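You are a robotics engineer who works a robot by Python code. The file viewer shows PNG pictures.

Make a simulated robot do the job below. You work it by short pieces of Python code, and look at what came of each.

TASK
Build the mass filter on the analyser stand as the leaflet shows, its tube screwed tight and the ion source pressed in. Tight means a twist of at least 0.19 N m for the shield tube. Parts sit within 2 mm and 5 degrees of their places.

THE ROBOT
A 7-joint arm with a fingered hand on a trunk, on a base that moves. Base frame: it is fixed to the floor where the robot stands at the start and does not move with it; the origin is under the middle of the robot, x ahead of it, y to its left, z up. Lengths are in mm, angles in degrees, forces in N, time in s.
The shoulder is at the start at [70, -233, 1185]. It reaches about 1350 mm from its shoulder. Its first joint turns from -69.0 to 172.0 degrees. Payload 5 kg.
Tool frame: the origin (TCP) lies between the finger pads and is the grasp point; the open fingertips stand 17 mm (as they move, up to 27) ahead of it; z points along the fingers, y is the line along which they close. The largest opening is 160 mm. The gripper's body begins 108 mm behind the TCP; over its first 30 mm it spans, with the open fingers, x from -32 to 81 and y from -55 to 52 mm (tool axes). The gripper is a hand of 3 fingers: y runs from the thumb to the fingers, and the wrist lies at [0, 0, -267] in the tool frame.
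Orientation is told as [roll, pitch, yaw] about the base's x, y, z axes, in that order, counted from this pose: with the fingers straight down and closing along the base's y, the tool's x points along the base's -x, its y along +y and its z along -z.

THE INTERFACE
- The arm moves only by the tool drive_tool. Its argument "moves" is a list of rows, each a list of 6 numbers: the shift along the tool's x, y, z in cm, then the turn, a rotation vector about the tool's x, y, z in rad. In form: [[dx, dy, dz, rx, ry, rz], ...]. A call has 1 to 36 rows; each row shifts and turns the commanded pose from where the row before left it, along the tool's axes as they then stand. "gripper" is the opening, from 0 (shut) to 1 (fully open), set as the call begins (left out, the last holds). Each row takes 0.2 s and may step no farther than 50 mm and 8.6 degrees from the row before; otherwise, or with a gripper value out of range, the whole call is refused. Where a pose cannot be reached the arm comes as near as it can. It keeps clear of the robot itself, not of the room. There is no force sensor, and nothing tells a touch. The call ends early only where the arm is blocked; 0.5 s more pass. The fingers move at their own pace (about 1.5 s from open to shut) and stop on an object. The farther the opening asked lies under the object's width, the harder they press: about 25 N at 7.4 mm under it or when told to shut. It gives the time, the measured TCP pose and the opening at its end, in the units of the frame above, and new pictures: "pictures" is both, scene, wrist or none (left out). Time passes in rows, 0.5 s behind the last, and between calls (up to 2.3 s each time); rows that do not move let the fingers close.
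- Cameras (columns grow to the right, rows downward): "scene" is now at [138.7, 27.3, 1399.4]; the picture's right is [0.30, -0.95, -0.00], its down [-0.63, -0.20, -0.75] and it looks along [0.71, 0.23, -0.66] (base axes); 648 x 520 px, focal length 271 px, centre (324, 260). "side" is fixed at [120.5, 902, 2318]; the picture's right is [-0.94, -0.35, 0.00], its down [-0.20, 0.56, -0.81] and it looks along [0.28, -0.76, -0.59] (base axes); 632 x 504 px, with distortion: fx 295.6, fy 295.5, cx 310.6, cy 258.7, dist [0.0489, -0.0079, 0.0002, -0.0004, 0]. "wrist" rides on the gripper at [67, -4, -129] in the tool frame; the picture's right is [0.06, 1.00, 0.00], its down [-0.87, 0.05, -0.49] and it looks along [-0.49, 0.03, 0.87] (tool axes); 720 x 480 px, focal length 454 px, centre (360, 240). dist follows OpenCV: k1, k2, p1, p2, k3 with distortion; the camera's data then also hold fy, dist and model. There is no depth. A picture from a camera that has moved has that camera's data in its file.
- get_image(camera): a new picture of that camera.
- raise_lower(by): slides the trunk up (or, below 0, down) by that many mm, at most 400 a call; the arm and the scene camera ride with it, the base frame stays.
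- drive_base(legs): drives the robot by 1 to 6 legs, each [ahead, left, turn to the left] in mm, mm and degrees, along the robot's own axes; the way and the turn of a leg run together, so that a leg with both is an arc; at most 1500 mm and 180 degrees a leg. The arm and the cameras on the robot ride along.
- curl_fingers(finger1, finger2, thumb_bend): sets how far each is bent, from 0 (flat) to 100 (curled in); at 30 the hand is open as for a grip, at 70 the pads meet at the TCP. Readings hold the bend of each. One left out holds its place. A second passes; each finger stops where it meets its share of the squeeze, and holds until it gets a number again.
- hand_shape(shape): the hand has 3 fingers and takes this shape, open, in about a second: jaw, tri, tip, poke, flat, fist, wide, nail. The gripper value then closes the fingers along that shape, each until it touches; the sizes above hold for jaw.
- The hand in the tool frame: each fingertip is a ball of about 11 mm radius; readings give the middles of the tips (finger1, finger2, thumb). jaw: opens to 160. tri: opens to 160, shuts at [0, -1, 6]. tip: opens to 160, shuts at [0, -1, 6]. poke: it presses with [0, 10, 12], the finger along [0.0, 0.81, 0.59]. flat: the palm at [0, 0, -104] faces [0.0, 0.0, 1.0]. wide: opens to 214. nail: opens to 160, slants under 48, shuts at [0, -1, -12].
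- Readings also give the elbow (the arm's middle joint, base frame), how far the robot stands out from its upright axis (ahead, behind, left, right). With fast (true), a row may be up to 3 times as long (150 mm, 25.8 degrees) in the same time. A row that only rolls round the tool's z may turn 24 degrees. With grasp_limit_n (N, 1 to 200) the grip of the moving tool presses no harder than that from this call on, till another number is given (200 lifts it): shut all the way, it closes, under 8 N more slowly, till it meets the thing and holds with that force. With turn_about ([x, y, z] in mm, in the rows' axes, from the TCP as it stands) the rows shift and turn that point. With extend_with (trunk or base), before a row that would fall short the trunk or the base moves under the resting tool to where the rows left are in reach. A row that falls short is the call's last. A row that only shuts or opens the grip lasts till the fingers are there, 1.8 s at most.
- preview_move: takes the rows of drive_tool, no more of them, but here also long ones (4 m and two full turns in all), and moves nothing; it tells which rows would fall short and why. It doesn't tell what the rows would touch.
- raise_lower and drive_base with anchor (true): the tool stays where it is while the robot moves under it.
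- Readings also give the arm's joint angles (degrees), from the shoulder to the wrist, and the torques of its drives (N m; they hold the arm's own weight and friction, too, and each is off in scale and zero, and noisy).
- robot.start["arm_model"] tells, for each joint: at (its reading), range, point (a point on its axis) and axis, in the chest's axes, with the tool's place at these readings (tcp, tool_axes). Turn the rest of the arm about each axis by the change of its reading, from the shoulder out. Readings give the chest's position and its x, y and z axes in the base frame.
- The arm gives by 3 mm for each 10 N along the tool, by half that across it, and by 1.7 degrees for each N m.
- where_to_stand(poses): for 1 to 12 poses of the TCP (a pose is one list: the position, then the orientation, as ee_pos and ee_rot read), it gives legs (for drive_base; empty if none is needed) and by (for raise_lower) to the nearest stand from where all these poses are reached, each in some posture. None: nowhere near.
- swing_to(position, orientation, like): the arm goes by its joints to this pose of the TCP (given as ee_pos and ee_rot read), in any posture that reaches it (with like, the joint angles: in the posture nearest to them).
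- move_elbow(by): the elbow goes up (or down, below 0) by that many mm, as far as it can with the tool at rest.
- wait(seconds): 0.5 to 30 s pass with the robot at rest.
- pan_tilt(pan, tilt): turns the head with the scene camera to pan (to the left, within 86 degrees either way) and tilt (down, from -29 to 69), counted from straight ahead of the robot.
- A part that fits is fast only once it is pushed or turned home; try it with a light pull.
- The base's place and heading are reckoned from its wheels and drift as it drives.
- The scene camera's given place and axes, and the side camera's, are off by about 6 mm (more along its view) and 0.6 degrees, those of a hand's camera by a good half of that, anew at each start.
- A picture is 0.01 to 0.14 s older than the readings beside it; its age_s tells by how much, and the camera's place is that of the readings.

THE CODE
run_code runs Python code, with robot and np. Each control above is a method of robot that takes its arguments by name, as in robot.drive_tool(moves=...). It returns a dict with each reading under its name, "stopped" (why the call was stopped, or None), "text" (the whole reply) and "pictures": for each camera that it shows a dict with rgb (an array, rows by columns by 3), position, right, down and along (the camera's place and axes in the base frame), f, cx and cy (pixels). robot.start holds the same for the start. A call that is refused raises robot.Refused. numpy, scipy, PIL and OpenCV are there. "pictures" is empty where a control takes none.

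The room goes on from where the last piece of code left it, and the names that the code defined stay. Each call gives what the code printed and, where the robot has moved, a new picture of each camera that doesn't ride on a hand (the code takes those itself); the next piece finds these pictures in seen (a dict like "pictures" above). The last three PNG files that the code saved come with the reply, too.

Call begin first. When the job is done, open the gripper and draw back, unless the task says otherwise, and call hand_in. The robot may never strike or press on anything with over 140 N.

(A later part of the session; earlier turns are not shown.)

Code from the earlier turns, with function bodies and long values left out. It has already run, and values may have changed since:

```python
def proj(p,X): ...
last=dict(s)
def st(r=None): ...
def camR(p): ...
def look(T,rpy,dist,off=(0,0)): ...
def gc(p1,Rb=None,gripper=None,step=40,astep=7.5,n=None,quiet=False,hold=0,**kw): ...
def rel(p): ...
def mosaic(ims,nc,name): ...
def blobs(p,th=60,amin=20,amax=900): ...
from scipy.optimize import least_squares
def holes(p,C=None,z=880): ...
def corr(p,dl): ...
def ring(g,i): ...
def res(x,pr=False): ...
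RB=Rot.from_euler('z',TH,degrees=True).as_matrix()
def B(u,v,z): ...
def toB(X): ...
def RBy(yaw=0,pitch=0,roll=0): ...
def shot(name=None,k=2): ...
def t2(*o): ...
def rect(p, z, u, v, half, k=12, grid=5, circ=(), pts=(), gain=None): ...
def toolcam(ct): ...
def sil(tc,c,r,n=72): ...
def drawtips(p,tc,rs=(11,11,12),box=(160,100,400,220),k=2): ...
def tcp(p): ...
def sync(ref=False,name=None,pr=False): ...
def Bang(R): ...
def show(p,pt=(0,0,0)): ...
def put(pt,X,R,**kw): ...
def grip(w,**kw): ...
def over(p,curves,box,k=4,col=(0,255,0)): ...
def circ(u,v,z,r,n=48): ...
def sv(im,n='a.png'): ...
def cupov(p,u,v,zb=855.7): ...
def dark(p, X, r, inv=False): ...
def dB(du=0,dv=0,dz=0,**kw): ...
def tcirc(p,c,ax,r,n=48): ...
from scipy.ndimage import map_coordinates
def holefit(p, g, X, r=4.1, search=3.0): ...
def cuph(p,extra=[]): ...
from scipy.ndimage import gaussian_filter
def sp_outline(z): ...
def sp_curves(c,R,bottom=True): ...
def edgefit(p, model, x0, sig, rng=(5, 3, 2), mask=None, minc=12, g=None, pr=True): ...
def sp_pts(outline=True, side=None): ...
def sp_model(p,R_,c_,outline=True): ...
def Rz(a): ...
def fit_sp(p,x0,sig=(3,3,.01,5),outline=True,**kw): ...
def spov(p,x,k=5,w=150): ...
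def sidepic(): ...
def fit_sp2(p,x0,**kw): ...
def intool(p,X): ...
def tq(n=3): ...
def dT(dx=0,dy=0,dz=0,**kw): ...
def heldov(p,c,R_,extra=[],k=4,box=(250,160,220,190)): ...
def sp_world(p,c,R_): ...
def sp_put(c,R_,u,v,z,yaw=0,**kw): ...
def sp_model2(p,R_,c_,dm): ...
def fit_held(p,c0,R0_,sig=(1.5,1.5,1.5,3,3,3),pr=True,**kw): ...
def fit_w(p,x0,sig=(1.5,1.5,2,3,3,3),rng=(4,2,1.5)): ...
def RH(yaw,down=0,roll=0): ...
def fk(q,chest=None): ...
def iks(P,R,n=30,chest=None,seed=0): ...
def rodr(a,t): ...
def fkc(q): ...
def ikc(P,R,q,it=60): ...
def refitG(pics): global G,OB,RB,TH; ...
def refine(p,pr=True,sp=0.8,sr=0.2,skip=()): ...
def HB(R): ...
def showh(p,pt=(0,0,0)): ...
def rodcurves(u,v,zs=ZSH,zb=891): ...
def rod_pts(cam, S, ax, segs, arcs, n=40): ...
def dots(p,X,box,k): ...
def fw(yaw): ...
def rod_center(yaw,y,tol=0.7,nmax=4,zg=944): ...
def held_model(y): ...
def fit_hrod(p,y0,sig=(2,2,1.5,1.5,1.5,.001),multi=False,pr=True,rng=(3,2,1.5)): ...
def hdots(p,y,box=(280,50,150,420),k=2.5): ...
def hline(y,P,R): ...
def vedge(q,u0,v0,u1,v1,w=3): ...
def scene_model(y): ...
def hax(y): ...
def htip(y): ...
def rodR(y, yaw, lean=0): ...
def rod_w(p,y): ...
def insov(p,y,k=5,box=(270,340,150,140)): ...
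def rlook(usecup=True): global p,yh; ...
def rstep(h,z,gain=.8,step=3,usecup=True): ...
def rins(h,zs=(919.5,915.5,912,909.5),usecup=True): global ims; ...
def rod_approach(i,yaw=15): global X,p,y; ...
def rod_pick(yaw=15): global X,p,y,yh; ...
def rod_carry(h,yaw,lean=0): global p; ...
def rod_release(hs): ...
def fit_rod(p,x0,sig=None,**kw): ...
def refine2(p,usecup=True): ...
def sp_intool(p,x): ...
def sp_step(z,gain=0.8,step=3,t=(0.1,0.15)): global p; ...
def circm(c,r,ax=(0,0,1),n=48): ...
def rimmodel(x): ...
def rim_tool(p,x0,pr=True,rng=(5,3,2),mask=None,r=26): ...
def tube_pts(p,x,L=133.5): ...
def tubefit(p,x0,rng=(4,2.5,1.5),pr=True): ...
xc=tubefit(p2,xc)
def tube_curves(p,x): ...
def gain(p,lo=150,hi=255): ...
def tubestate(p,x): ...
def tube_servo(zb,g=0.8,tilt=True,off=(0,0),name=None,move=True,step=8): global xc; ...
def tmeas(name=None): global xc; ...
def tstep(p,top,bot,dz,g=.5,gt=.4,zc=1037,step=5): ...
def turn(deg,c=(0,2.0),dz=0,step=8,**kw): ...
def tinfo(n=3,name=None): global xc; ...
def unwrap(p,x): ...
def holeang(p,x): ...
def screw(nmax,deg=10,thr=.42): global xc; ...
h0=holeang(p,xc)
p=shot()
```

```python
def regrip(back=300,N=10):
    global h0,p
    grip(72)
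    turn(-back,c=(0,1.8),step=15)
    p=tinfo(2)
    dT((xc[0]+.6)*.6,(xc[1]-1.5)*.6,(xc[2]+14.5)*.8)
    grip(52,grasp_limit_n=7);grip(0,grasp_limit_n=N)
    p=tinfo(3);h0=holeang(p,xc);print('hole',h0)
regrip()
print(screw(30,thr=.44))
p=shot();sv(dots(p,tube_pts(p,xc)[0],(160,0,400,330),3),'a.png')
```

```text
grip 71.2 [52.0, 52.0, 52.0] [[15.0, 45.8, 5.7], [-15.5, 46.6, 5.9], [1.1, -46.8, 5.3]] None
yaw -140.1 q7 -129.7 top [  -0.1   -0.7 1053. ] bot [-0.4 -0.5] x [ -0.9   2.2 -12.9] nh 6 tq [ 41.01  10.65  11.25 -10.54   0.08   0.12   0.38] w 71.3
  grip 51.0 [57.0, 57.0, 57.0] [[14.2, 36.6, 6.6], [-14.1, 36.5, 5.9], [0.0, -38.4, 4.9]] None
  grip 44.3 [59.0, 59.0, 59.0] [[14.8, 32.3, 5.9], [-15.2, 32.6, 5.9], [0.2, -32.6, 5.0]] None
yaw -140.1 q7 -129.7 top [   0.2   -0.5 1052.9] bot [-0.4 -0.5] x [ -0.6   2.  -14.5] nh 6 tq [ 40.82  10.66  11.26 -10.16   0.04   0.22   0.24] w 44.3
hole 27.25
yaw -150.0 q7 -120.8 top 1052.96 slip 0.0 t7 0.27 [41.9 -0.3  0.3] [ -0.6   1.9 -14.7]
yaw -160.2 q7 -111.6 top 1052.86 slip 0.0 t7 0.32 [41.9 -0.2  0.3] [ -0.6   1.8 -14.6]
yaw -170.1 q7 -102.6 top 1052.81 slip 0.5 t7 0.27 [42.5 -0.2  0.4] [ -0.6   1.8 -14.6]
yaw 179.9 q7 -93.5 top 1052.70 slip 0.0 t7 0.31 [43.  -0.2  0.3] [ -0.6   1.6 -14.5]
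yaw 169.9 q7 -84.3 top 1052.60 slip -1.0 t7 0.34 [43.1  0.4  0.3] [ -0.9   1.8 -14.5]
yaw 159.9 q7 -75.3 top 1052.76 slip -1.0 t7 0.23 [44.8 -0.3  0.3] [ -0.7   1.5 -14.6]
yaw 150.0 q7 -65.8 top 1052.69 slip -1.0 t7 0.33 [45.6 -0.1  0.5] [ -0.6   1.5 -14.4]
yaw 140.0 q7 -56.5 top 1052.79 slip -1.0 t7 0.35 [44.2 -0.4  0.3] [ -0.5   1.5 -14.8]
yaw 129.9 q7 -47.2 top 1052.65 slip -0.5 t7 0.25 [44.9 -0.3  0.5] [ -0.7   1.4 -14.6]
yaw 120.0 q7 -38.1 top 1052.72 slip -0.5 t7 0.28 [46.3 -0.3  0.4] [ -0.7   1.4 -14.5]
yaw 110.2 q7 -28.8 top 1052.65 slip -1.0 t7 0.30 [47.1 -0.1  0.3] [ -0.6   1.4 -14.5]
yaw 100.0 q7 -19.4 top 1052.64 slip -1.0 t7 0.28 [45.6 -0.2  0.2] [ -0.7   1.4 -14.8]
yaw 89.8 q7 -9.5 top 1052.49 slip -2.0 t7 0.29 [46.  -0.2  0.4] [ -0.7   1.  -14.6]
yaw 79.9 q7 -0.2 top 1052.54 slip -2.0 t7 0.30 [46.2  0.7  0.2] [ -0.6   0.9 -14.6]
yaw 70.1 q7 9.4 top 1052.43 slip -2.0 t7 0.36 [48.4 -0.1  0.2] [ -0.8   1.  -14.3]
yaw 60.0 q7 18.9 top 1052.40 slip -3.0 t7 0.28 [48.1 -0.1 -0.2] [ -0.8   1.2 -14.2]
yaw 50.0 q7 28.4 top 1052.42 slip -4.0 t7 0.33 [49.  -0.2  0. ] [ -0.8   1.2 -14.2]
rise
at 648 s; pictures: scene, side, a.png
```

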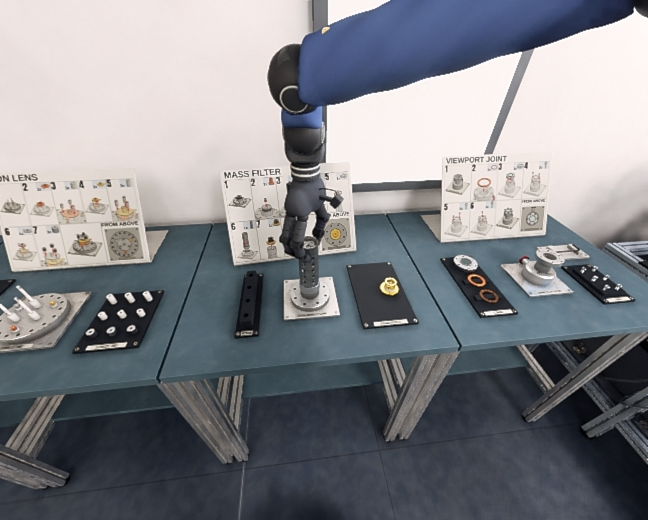

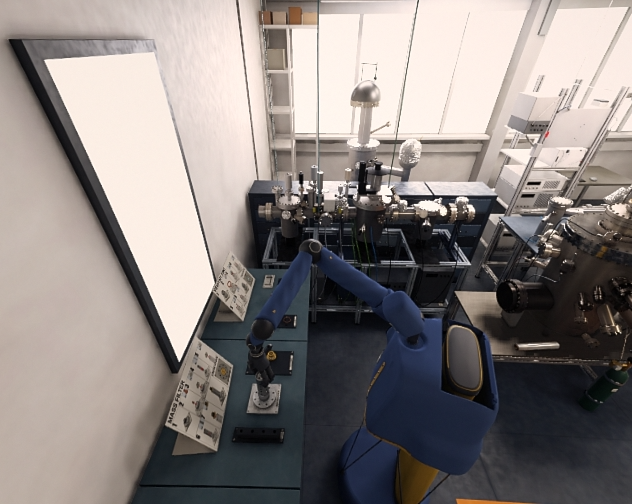

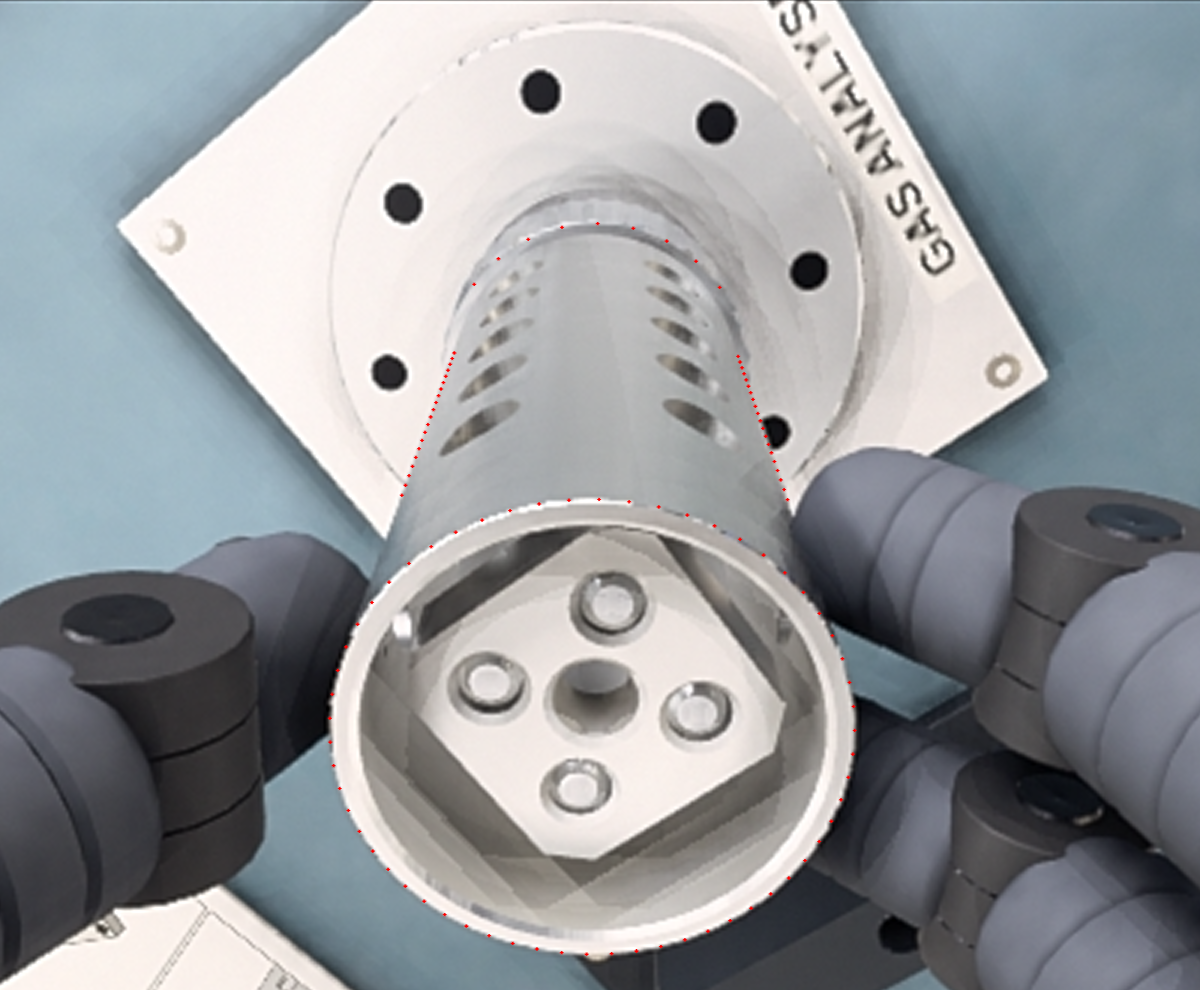

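```python
h0=holeang(p,xc);print(h0)
print(screw(30,thr=.44))
p=shot();sv(dots(p,tube_pts(p,xc)[0],(160,0,400,330),3),'a.png')
```

```text
23.25
yaw 39.7 q7 38.3 top 1052.45 slip 0.5 t7 0.24 [49.  -0.2  0.1] [ -0.7   1.3 -14.2]
yaw 30.0 q7 47.6 top 1052.33 slip 1.0 t7 0.32 [49.3  0.  -0. ] [ -0.7   1.3 -14.2]
yaw 19.9 q7 57.9 top 1052.32 slip 0.5 t7 0.27 [48.8 -0.2  0. ] [ -0.8   1.4 -14. ]
yaw 10.1 q7 67.4 top 1052.22 slip -1.0 t7 0.39 [49.1  0.1 -0.1] [ -0.9   1.1 -13.9]
yaw 0.1 q7 78.0 top 1052.27 slip -4.5 t7 0.52 [48.7 -0.1  0.2] [ -0.9   1.1 -13.5]
rise
at 656 s; pictures: scene, side, a.png
```

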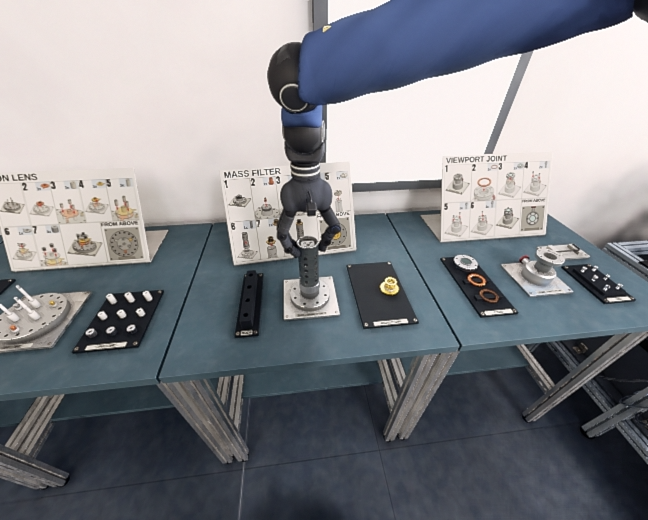

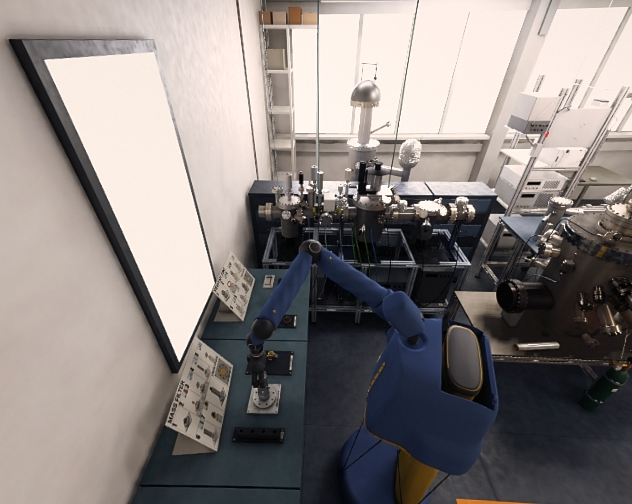

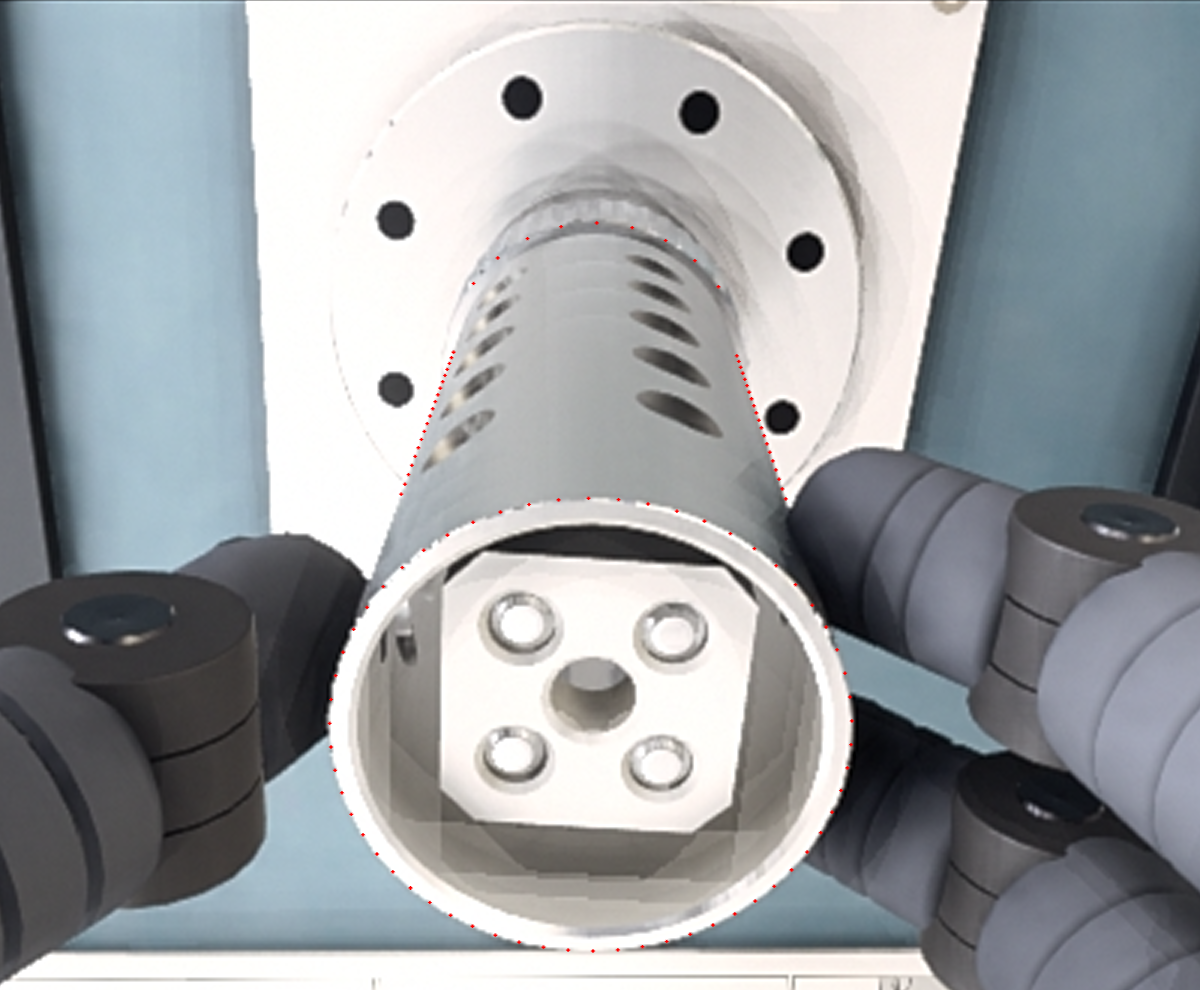

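```python
def tight_info(n=8):
    global xc
    T=tq(n);p=sync(True);xc=tubefit(p,xc,pr=False);P,R=tcp(p);top=toB(P+R@xc[:3]);h=holeang(p,xc)
    print('yaw %.1f tube angle %.1f top %.2f t7 %.3f (net %.2f)'%(Bang(R)[2],(Bang(R)[2]-h)%60,top[2],T[6],T[6]-.29),T[[0,4,5]].round(1),xc[:3].round(1),last['width'])
    return T[6]-.29,p
net,p=tight_info()
grip(0,grasp_limit_n=16)
for i in range(8):
    turn(4,c=(0,1.6),step=2)
    net,p=tight_info()
    if net>.38: break
sv(dots(p,tube_pts(p,xc)[0],(160,0,400,330),3),'a.png')
```

```text
yaw 0.1 tube angle 41.4 top 1052.28 t7 0.517 (net 0.23) [48.2  0.1  0.2] [ -0.9   1.3 -13.2] 43.2
  grip 42.3 [59.0, 59.0, 60.0] [[14.3, 32.5, 5.7], [-15.3, 32.6, 6.0], [-0.4, -33.0, 4.6]] None
yaw -3.7 tube angle 38.0 top 1052.15 t7 0.594 (net 0.30) [46.8  0.9  0.2] [ -0.9   1.2 -13.4] 42.3
yaw -7.6 tube angle 35.2 top 1052.21 t7 0.601 (net 0.31) [47.6  0.9 -0.5] [ -0.8   1.2 -13.4] 42.3
yaw -11.7 tube angle 31.1 top 1052.42 t7 0.605 (net 0.32) [46.8  0.8  0.2] [ -0.9   1.1 -13.6] 42.3
yaw -15.2 tube angle 31.1 top 1052.06 t7 0.816 (net 0.53) [48.8 -0.3 -0.2] [ -1.3   1.5 -13.1] 42.1
at 678 s; pictures: scene, side, a.png
```

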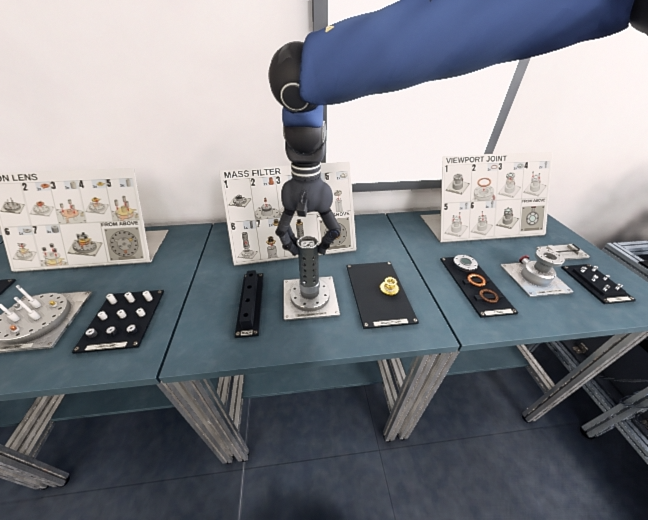

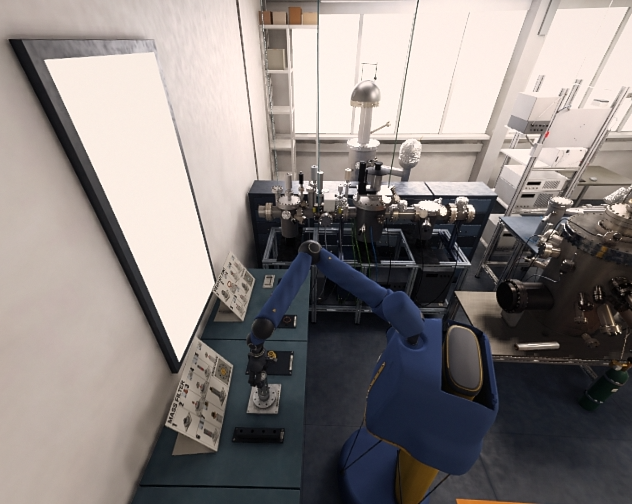

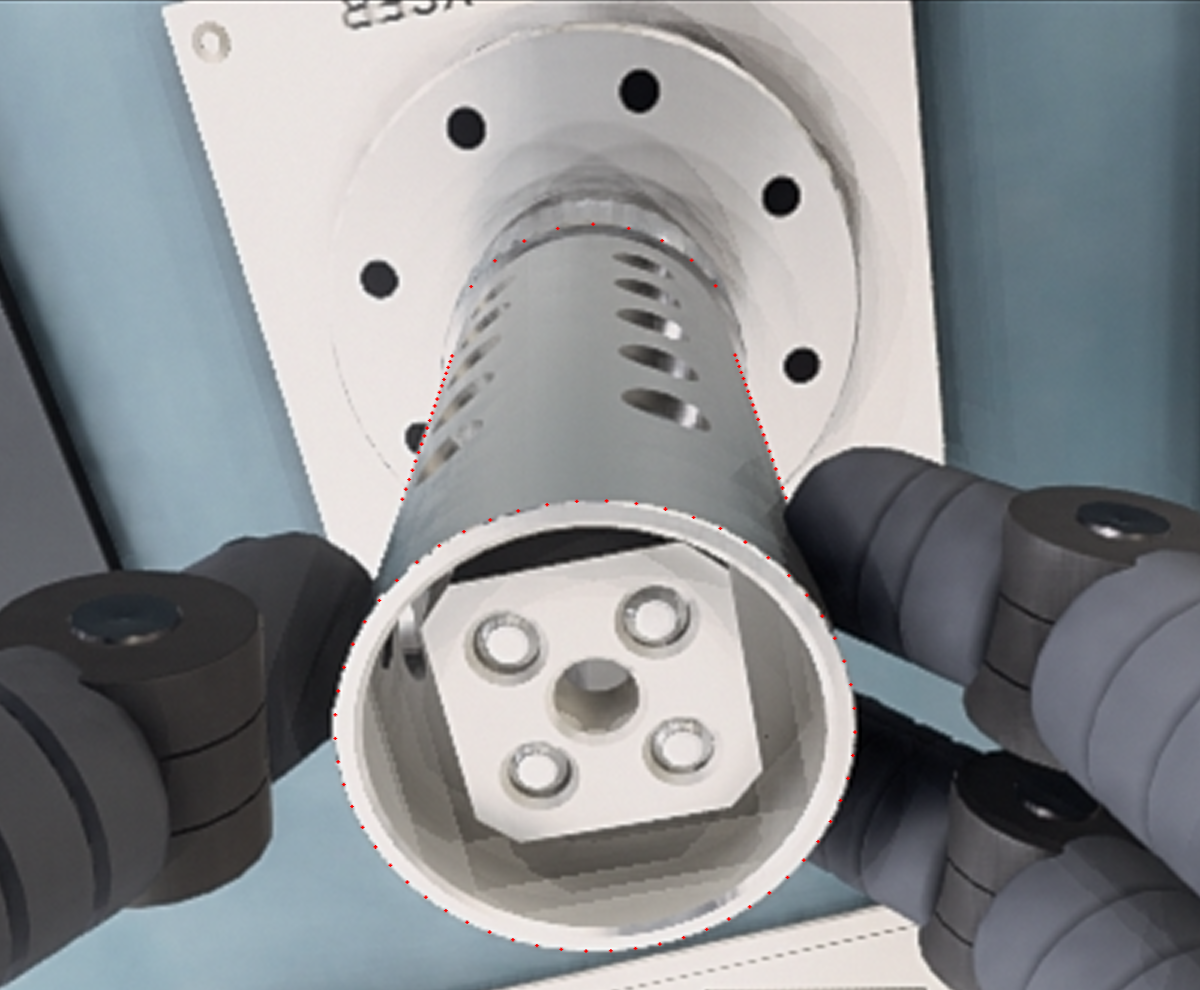

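```python
grip(72)
net,p=tight_info()
sv(dots(p,tube_pts(p,xc)[0],(160,0,400,330),3),'a.png')
dB(dz=70,step=15)
gc(B(-2.7,-150,1115),RBy(0),step=30,quiet=True)
gc(B(-2.7,-235.8,1040),RBy(0),step=25,quiet=True)
gc(B(-2.7,-235.8,950),RBy(0),step=20,quiet=True)
S1=sync(False,'b.png');show(S1);st()
```

```text
grip 70.9 [52.0, 52.0, 52.0] [[15.4, 45.7, 7.0], [-14.8, 46.4, 6.8], [0.0, -47.8, 4.5]] None
yaw -16.2 tube angle 31.0 top 1052.05 t7 0.263 (net -0.03) [47.3  0.   0.1] [ -1.1   1.3 -13.3] 70.9
  pt [  -0.976 -236.936  951.103] rpy [-0.111  0.129  0.305] w 71.2 tq [48.85, -3.37, 17.71, -5.75, 0.09, 0.06, 0.31]
t 689.0 pos [689.8, 9.9, 950.6] rot [-0.2, 0.1, 19.2] w 71.2 stop None 
  q [119.9, 20.8, -123.2, 106.4, -62.0, 20.5, 63.5] tq [48.85, -3.37, 17.71, -5.75, 0.09, 0.06, 0.31] bend [52.0, 52.0, 52.0]
at 689 s; pictures: scene, side, a.png, b.png
```

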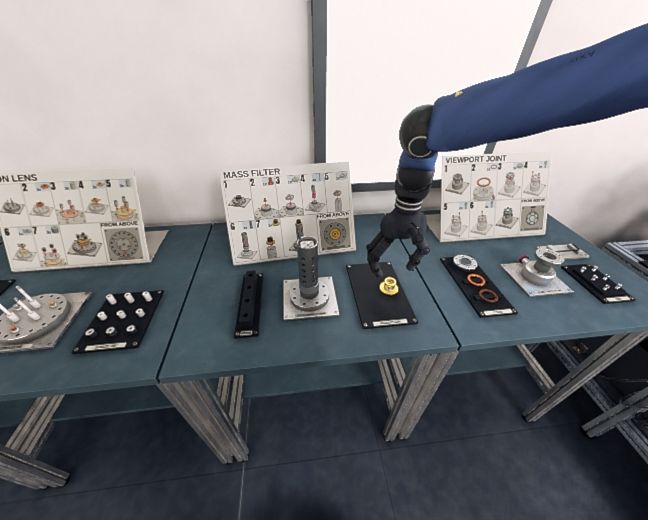

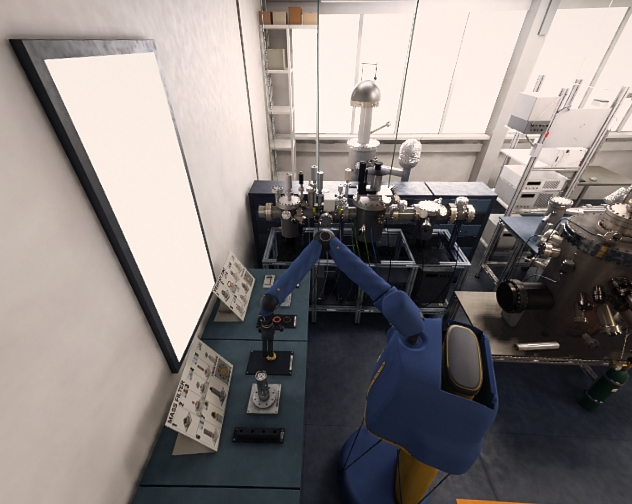

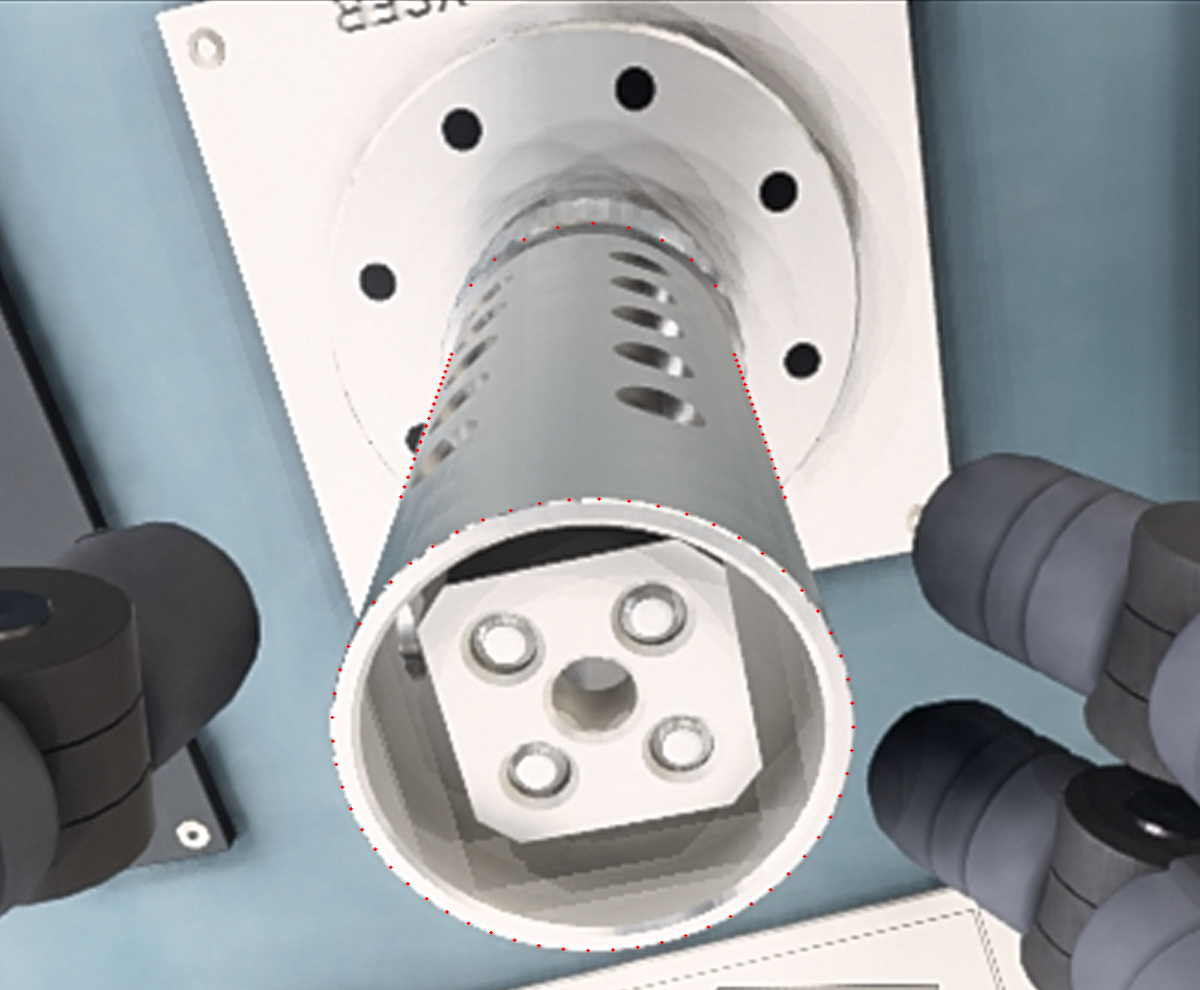

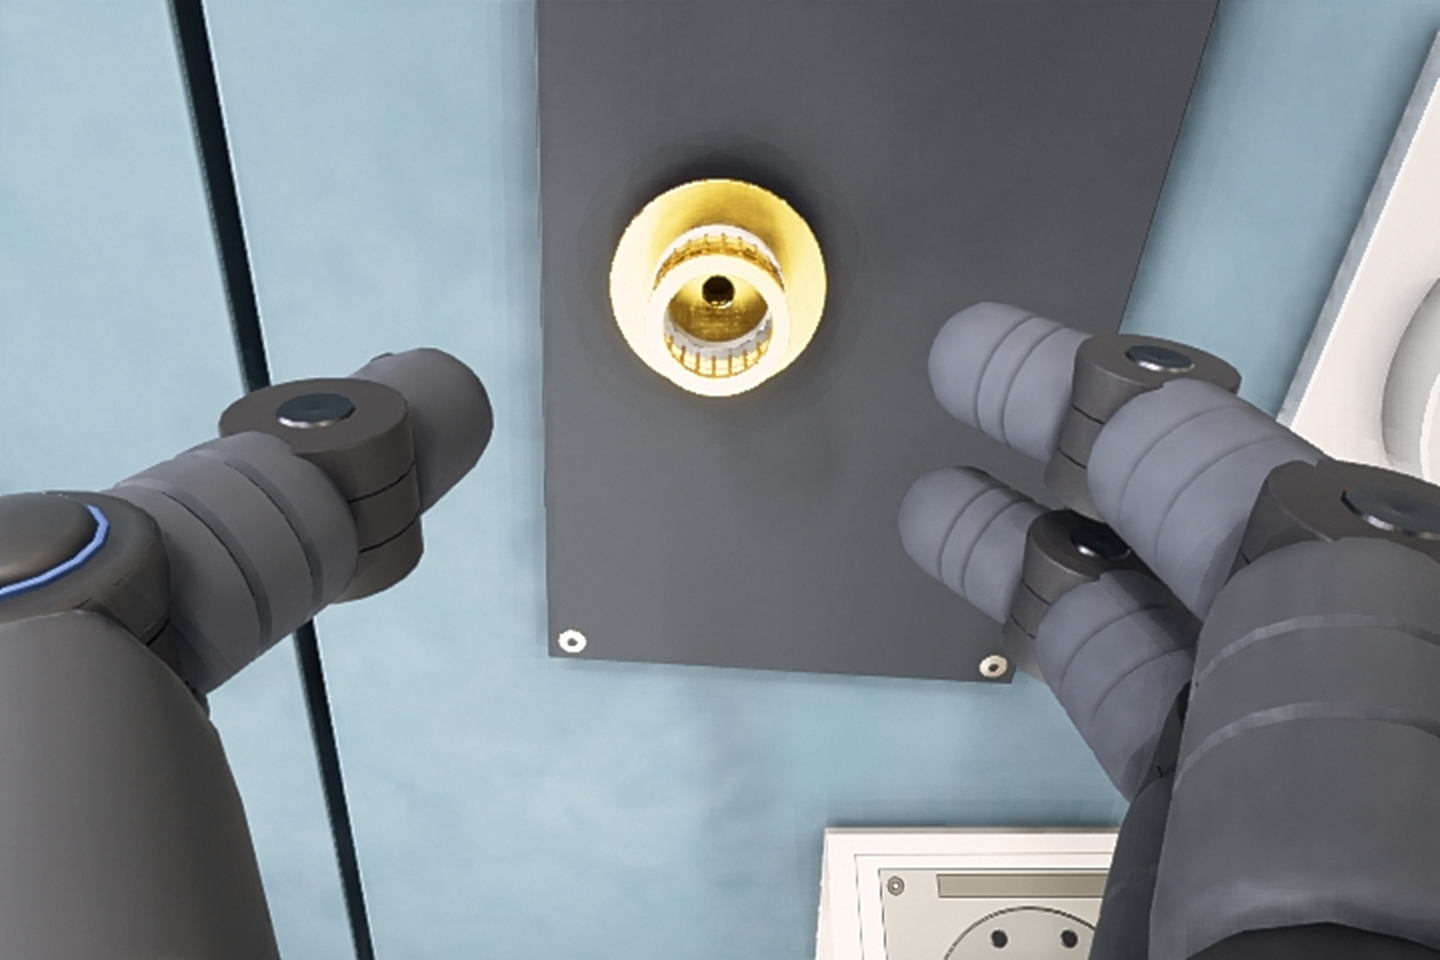

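```python
gc(B(-110,-235.8,905),RBy(0),step=20,quiet=True)
S2=sync(False);show(S2)
q=proj(S2,B(-2.7,-235.8,872));print(q)
a=over(S2,[],(q[0]-70,q[1]-60,140,120),6)
b=over(S2,[circ(-2.7,-235.8,864,26),circ(-2.7,-235.8,892,16)],(q[0]-70,q[1]-60,140,120),6)
mosaic([a,b],2,'a.png')
```

```text
pt [-112.388 -235.338  904.517] rpy [-0.291 -0.236 -0.211] w 71.2 tq [44.98, -5.86, 16.58, -4.17, 0.0, 0.16, 0.1]
[340.466 385.99 ]
at 691 s; pictures: scene, side, a.png
```

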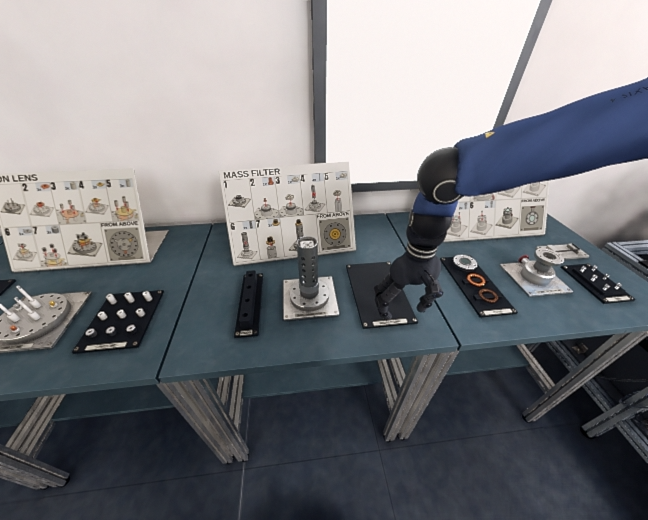

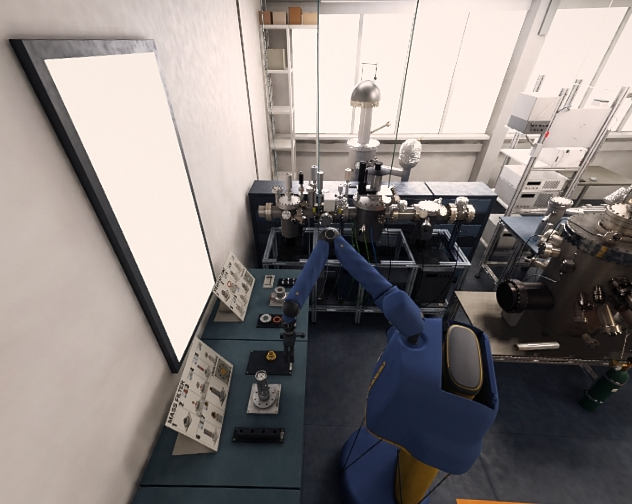

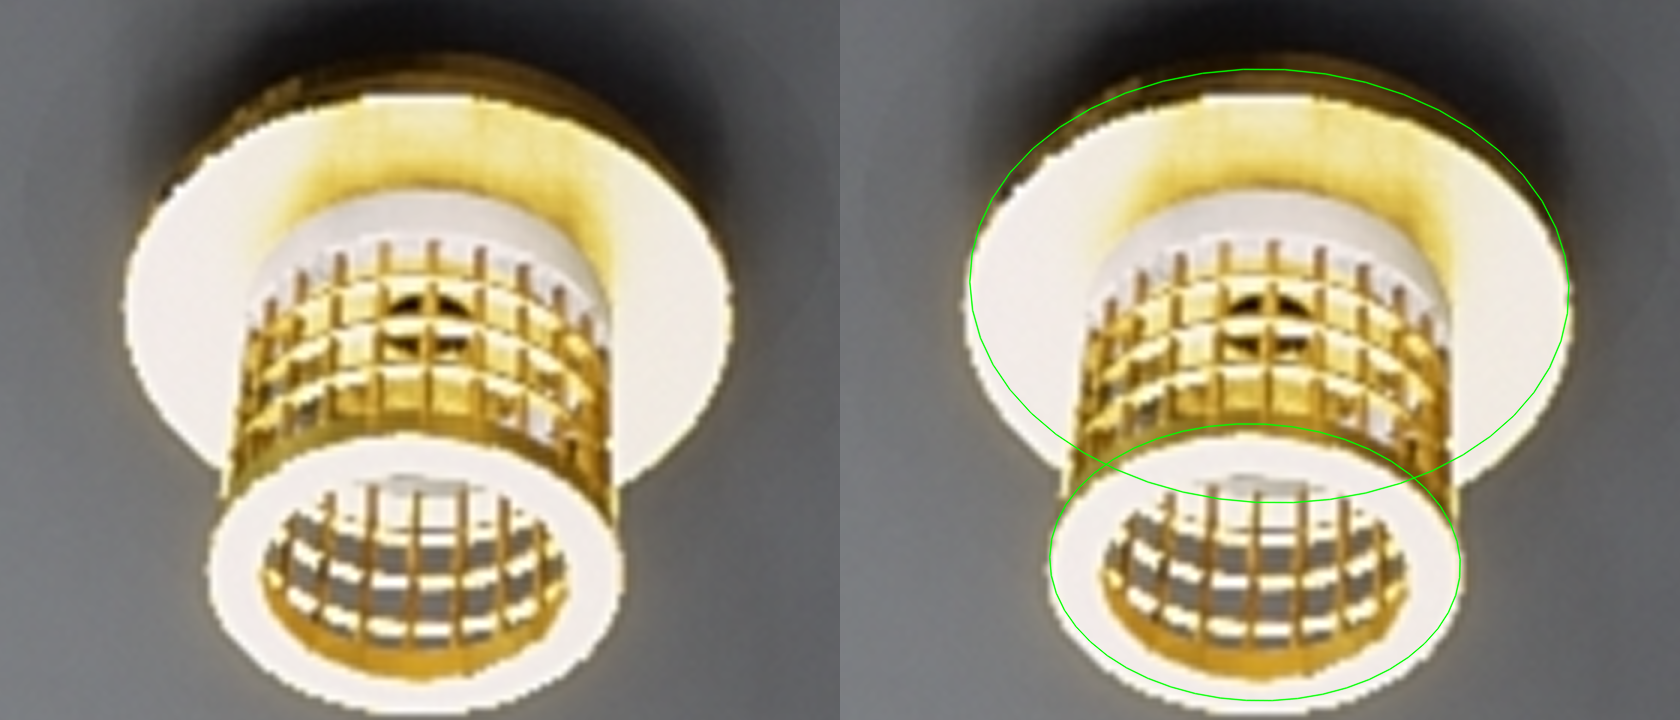

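```python
def edgepts(p,X,T,r=4,minc=20):
    g=gaussian_filter(p['rgb'].astype(float).mean(2),.5)
    q=proj(p,X);tt=proj(p,X+T*.05)-q;tt/=np.linalg.norm(tt,axis=1)[:,None];nn=np.stack([tt[:,1],-tt[:,0]],1)
    s=np.arange(-r-.5,r+.51,.25);Q=q[:,None]+nn[:,None]*s[None,:,None]
    v=map_coordinates(g,[Q[...,1],Q[...,0]],order=1,mode='nearest');d=np.abs(v[:,4:]-v[:,:-4]);ss=s[2:-2]
    j=d.argmax(1);m=d.max(1);w=np.clip(d-.6*m[:,None],0,None)*(np.abs(ss[None]-ss[j][:,None])<1.3)
    o=(w*ss).sum(1)/np.maximum(w.sum(1),1e-9);ok=(m>minc)&(j>0)&(j<len(ss)-1)
    return q+nn*o[:,None],nn,ok
def multicirc(pics,x0,rng=(5,3,2),sig=(5,5,5,5)):
    x=np.array(x0,float)
    for r in rng:
        X,T=circm(B(*x[:3]),x[3],RB[:,2],72);E=[edgepts(p,X,T,r) for p in pics]
        f=least_squares(lambda y:np.concatenate([((proj(p,circm(B(*y[:3]),y[3],RB[:,2],72)[0])-e[0])*e[1]).sum(1)*e[2]/.3 for p,e in zip(pics,E)]+[(y-x0)/np.array(sig)]),x,loss='cauchy');x=f.x
    return x
fl=multicirc([S1,S2],[-2.7,-235.8,866,26]);tr=multicirc([S1,S2],[-2.7,-235.8,893,16]);print(fl,tr)
ims=[]
for s in (S1,S2):
    q=proj(s,B(-2.7,-235.8,874))
    ims.append(over(s,[circ(*fl),circ(*tr),circ(fl[0],fl[1],855.5,23.3)],(q[0]-70,q[1]-65,140,130),6))
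mosaic(ims,2,'a.png')
```

```text
[  -0.488 -235.637  865.183   26.443] [  -0.329 -235.706  891.305   16.346]
at 691 s; pictures: a.png
```

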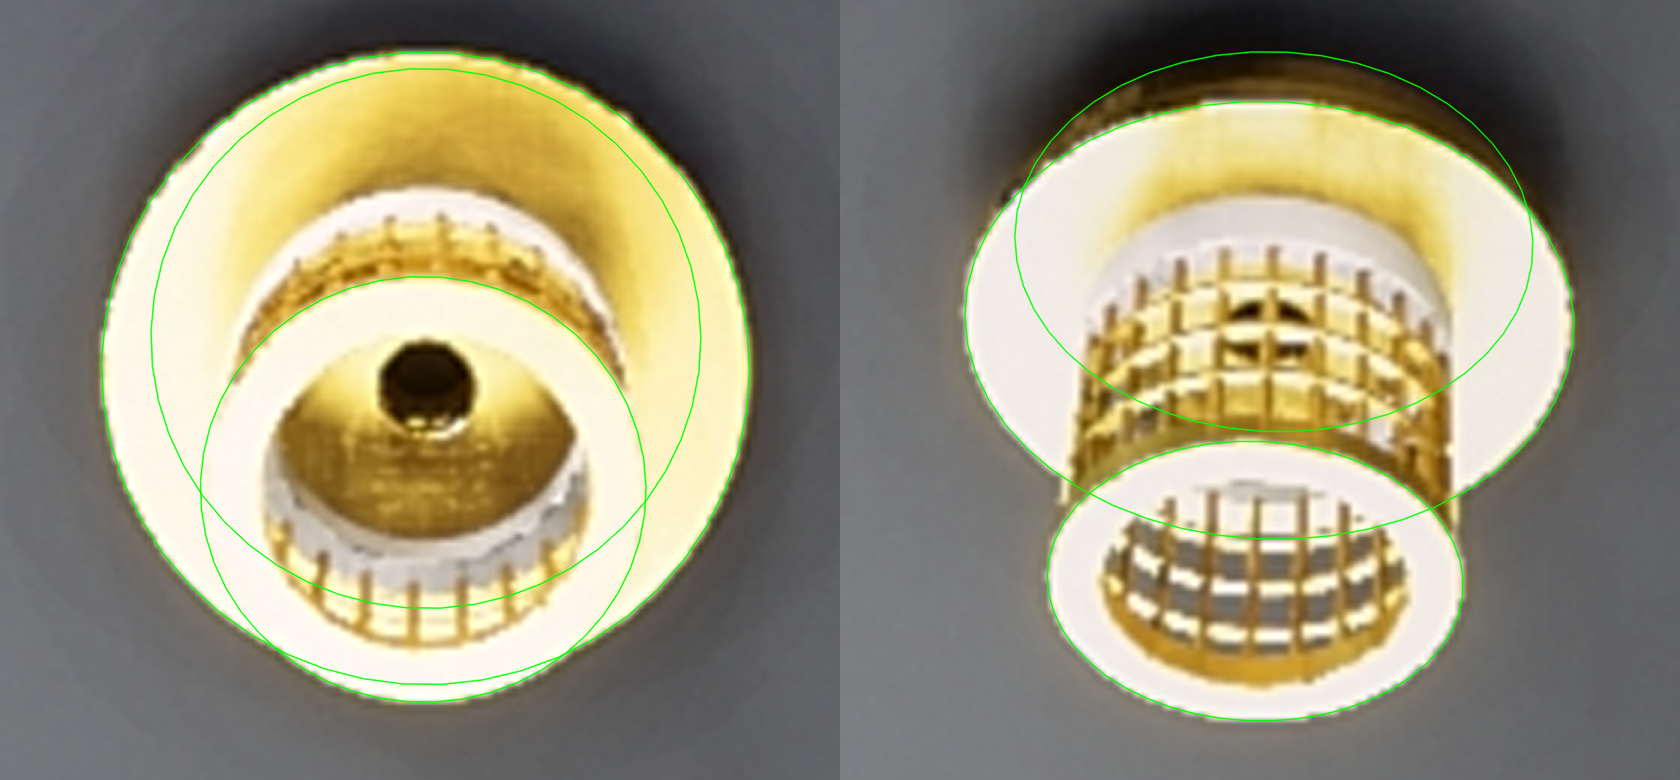

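```python
def src_pts(p,x):
    P,R=tcp(p);S=P+R@x[:3];ax=-R@np.array([x[3],x[4],1]);ax/=np.linalg.norm(ax)
    X,T=circm(S,16.2,ax,n=48);X2,T2=circm(S-26.1*ax,26.25,ax,n=72)
    loc=(X2-S)@R;k=(loc[:,0]>SK[0])
    return np.r_[X,X2[k]],np.r_[T,T2[k]],np.zeros(len(X)+k.sum())
SK=[0]
def srcfit(p,x0,rng=(4,2.5,1.5),pr=True,sig=(3,3,3,.03,.03)):
    P,R=tcp(p);t=np.linspace(0,2*np.pi,72,endpoint=False);t2=np.radians(np.linspace(-SK[1],SK[1],40))
    def m(x):
        ax=np.array([x[3],x[4],1]);ax/=np.linalg.norm(ax);a=np.array([1,0,0.]);a-=ax*(a@ax);a/=np.linalg.norm(a);b=np.cross(ax,a)
        c=lambda t:np.outer(np.cos(t),a)+np.outer(np.sin(t),b)
        X=np.r_[x[:3]+16.2*c(t),x[:3]+26.1*ax+26.25*c(t2)];T=np.r_[c(t+np.pi/2),c(t2+np.pi/2)]
        return X@R.T+P,T@R.T,np.zeros(len(X))
    x=edgefit(p,m,x0,sig,rng=rng,pr=pr);p['spts']=m(x)[0];return x
SK=[0,100]
gc(B(-110,-235.8,930),RBy(0),step=20,quiet=True)
gc(B(-1,-238.4,930),RBy(0),gripper=66/160,step=20,quiet=True)
gc(B(-1,-238.4,905),RBy(0),step=10,quiet=True)
S3=sync(False,'b.png');show(S3)
xs=srcfit(S3,np.r_[intool(S3,B(*tr[:3])),0,0],rng=(7,4,2,1.5))
sv(dots(S3,S3['spts'],(240,80,240,200),5),'a.png')
```

```text
pt [   0.108 -239.344  902.768] rpy [ 0.461  0.032 -0.171] w 66.3 tq [50.21, -2.69, 17.01, -5.24, 0.24, 0.04, 0.22]
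  fit [ 1.322  3.528 11.978  0.007 -0.009] n 94 / 112 mad 0.17
at 694 s; pictures: scene, side, b.png, a.png
```

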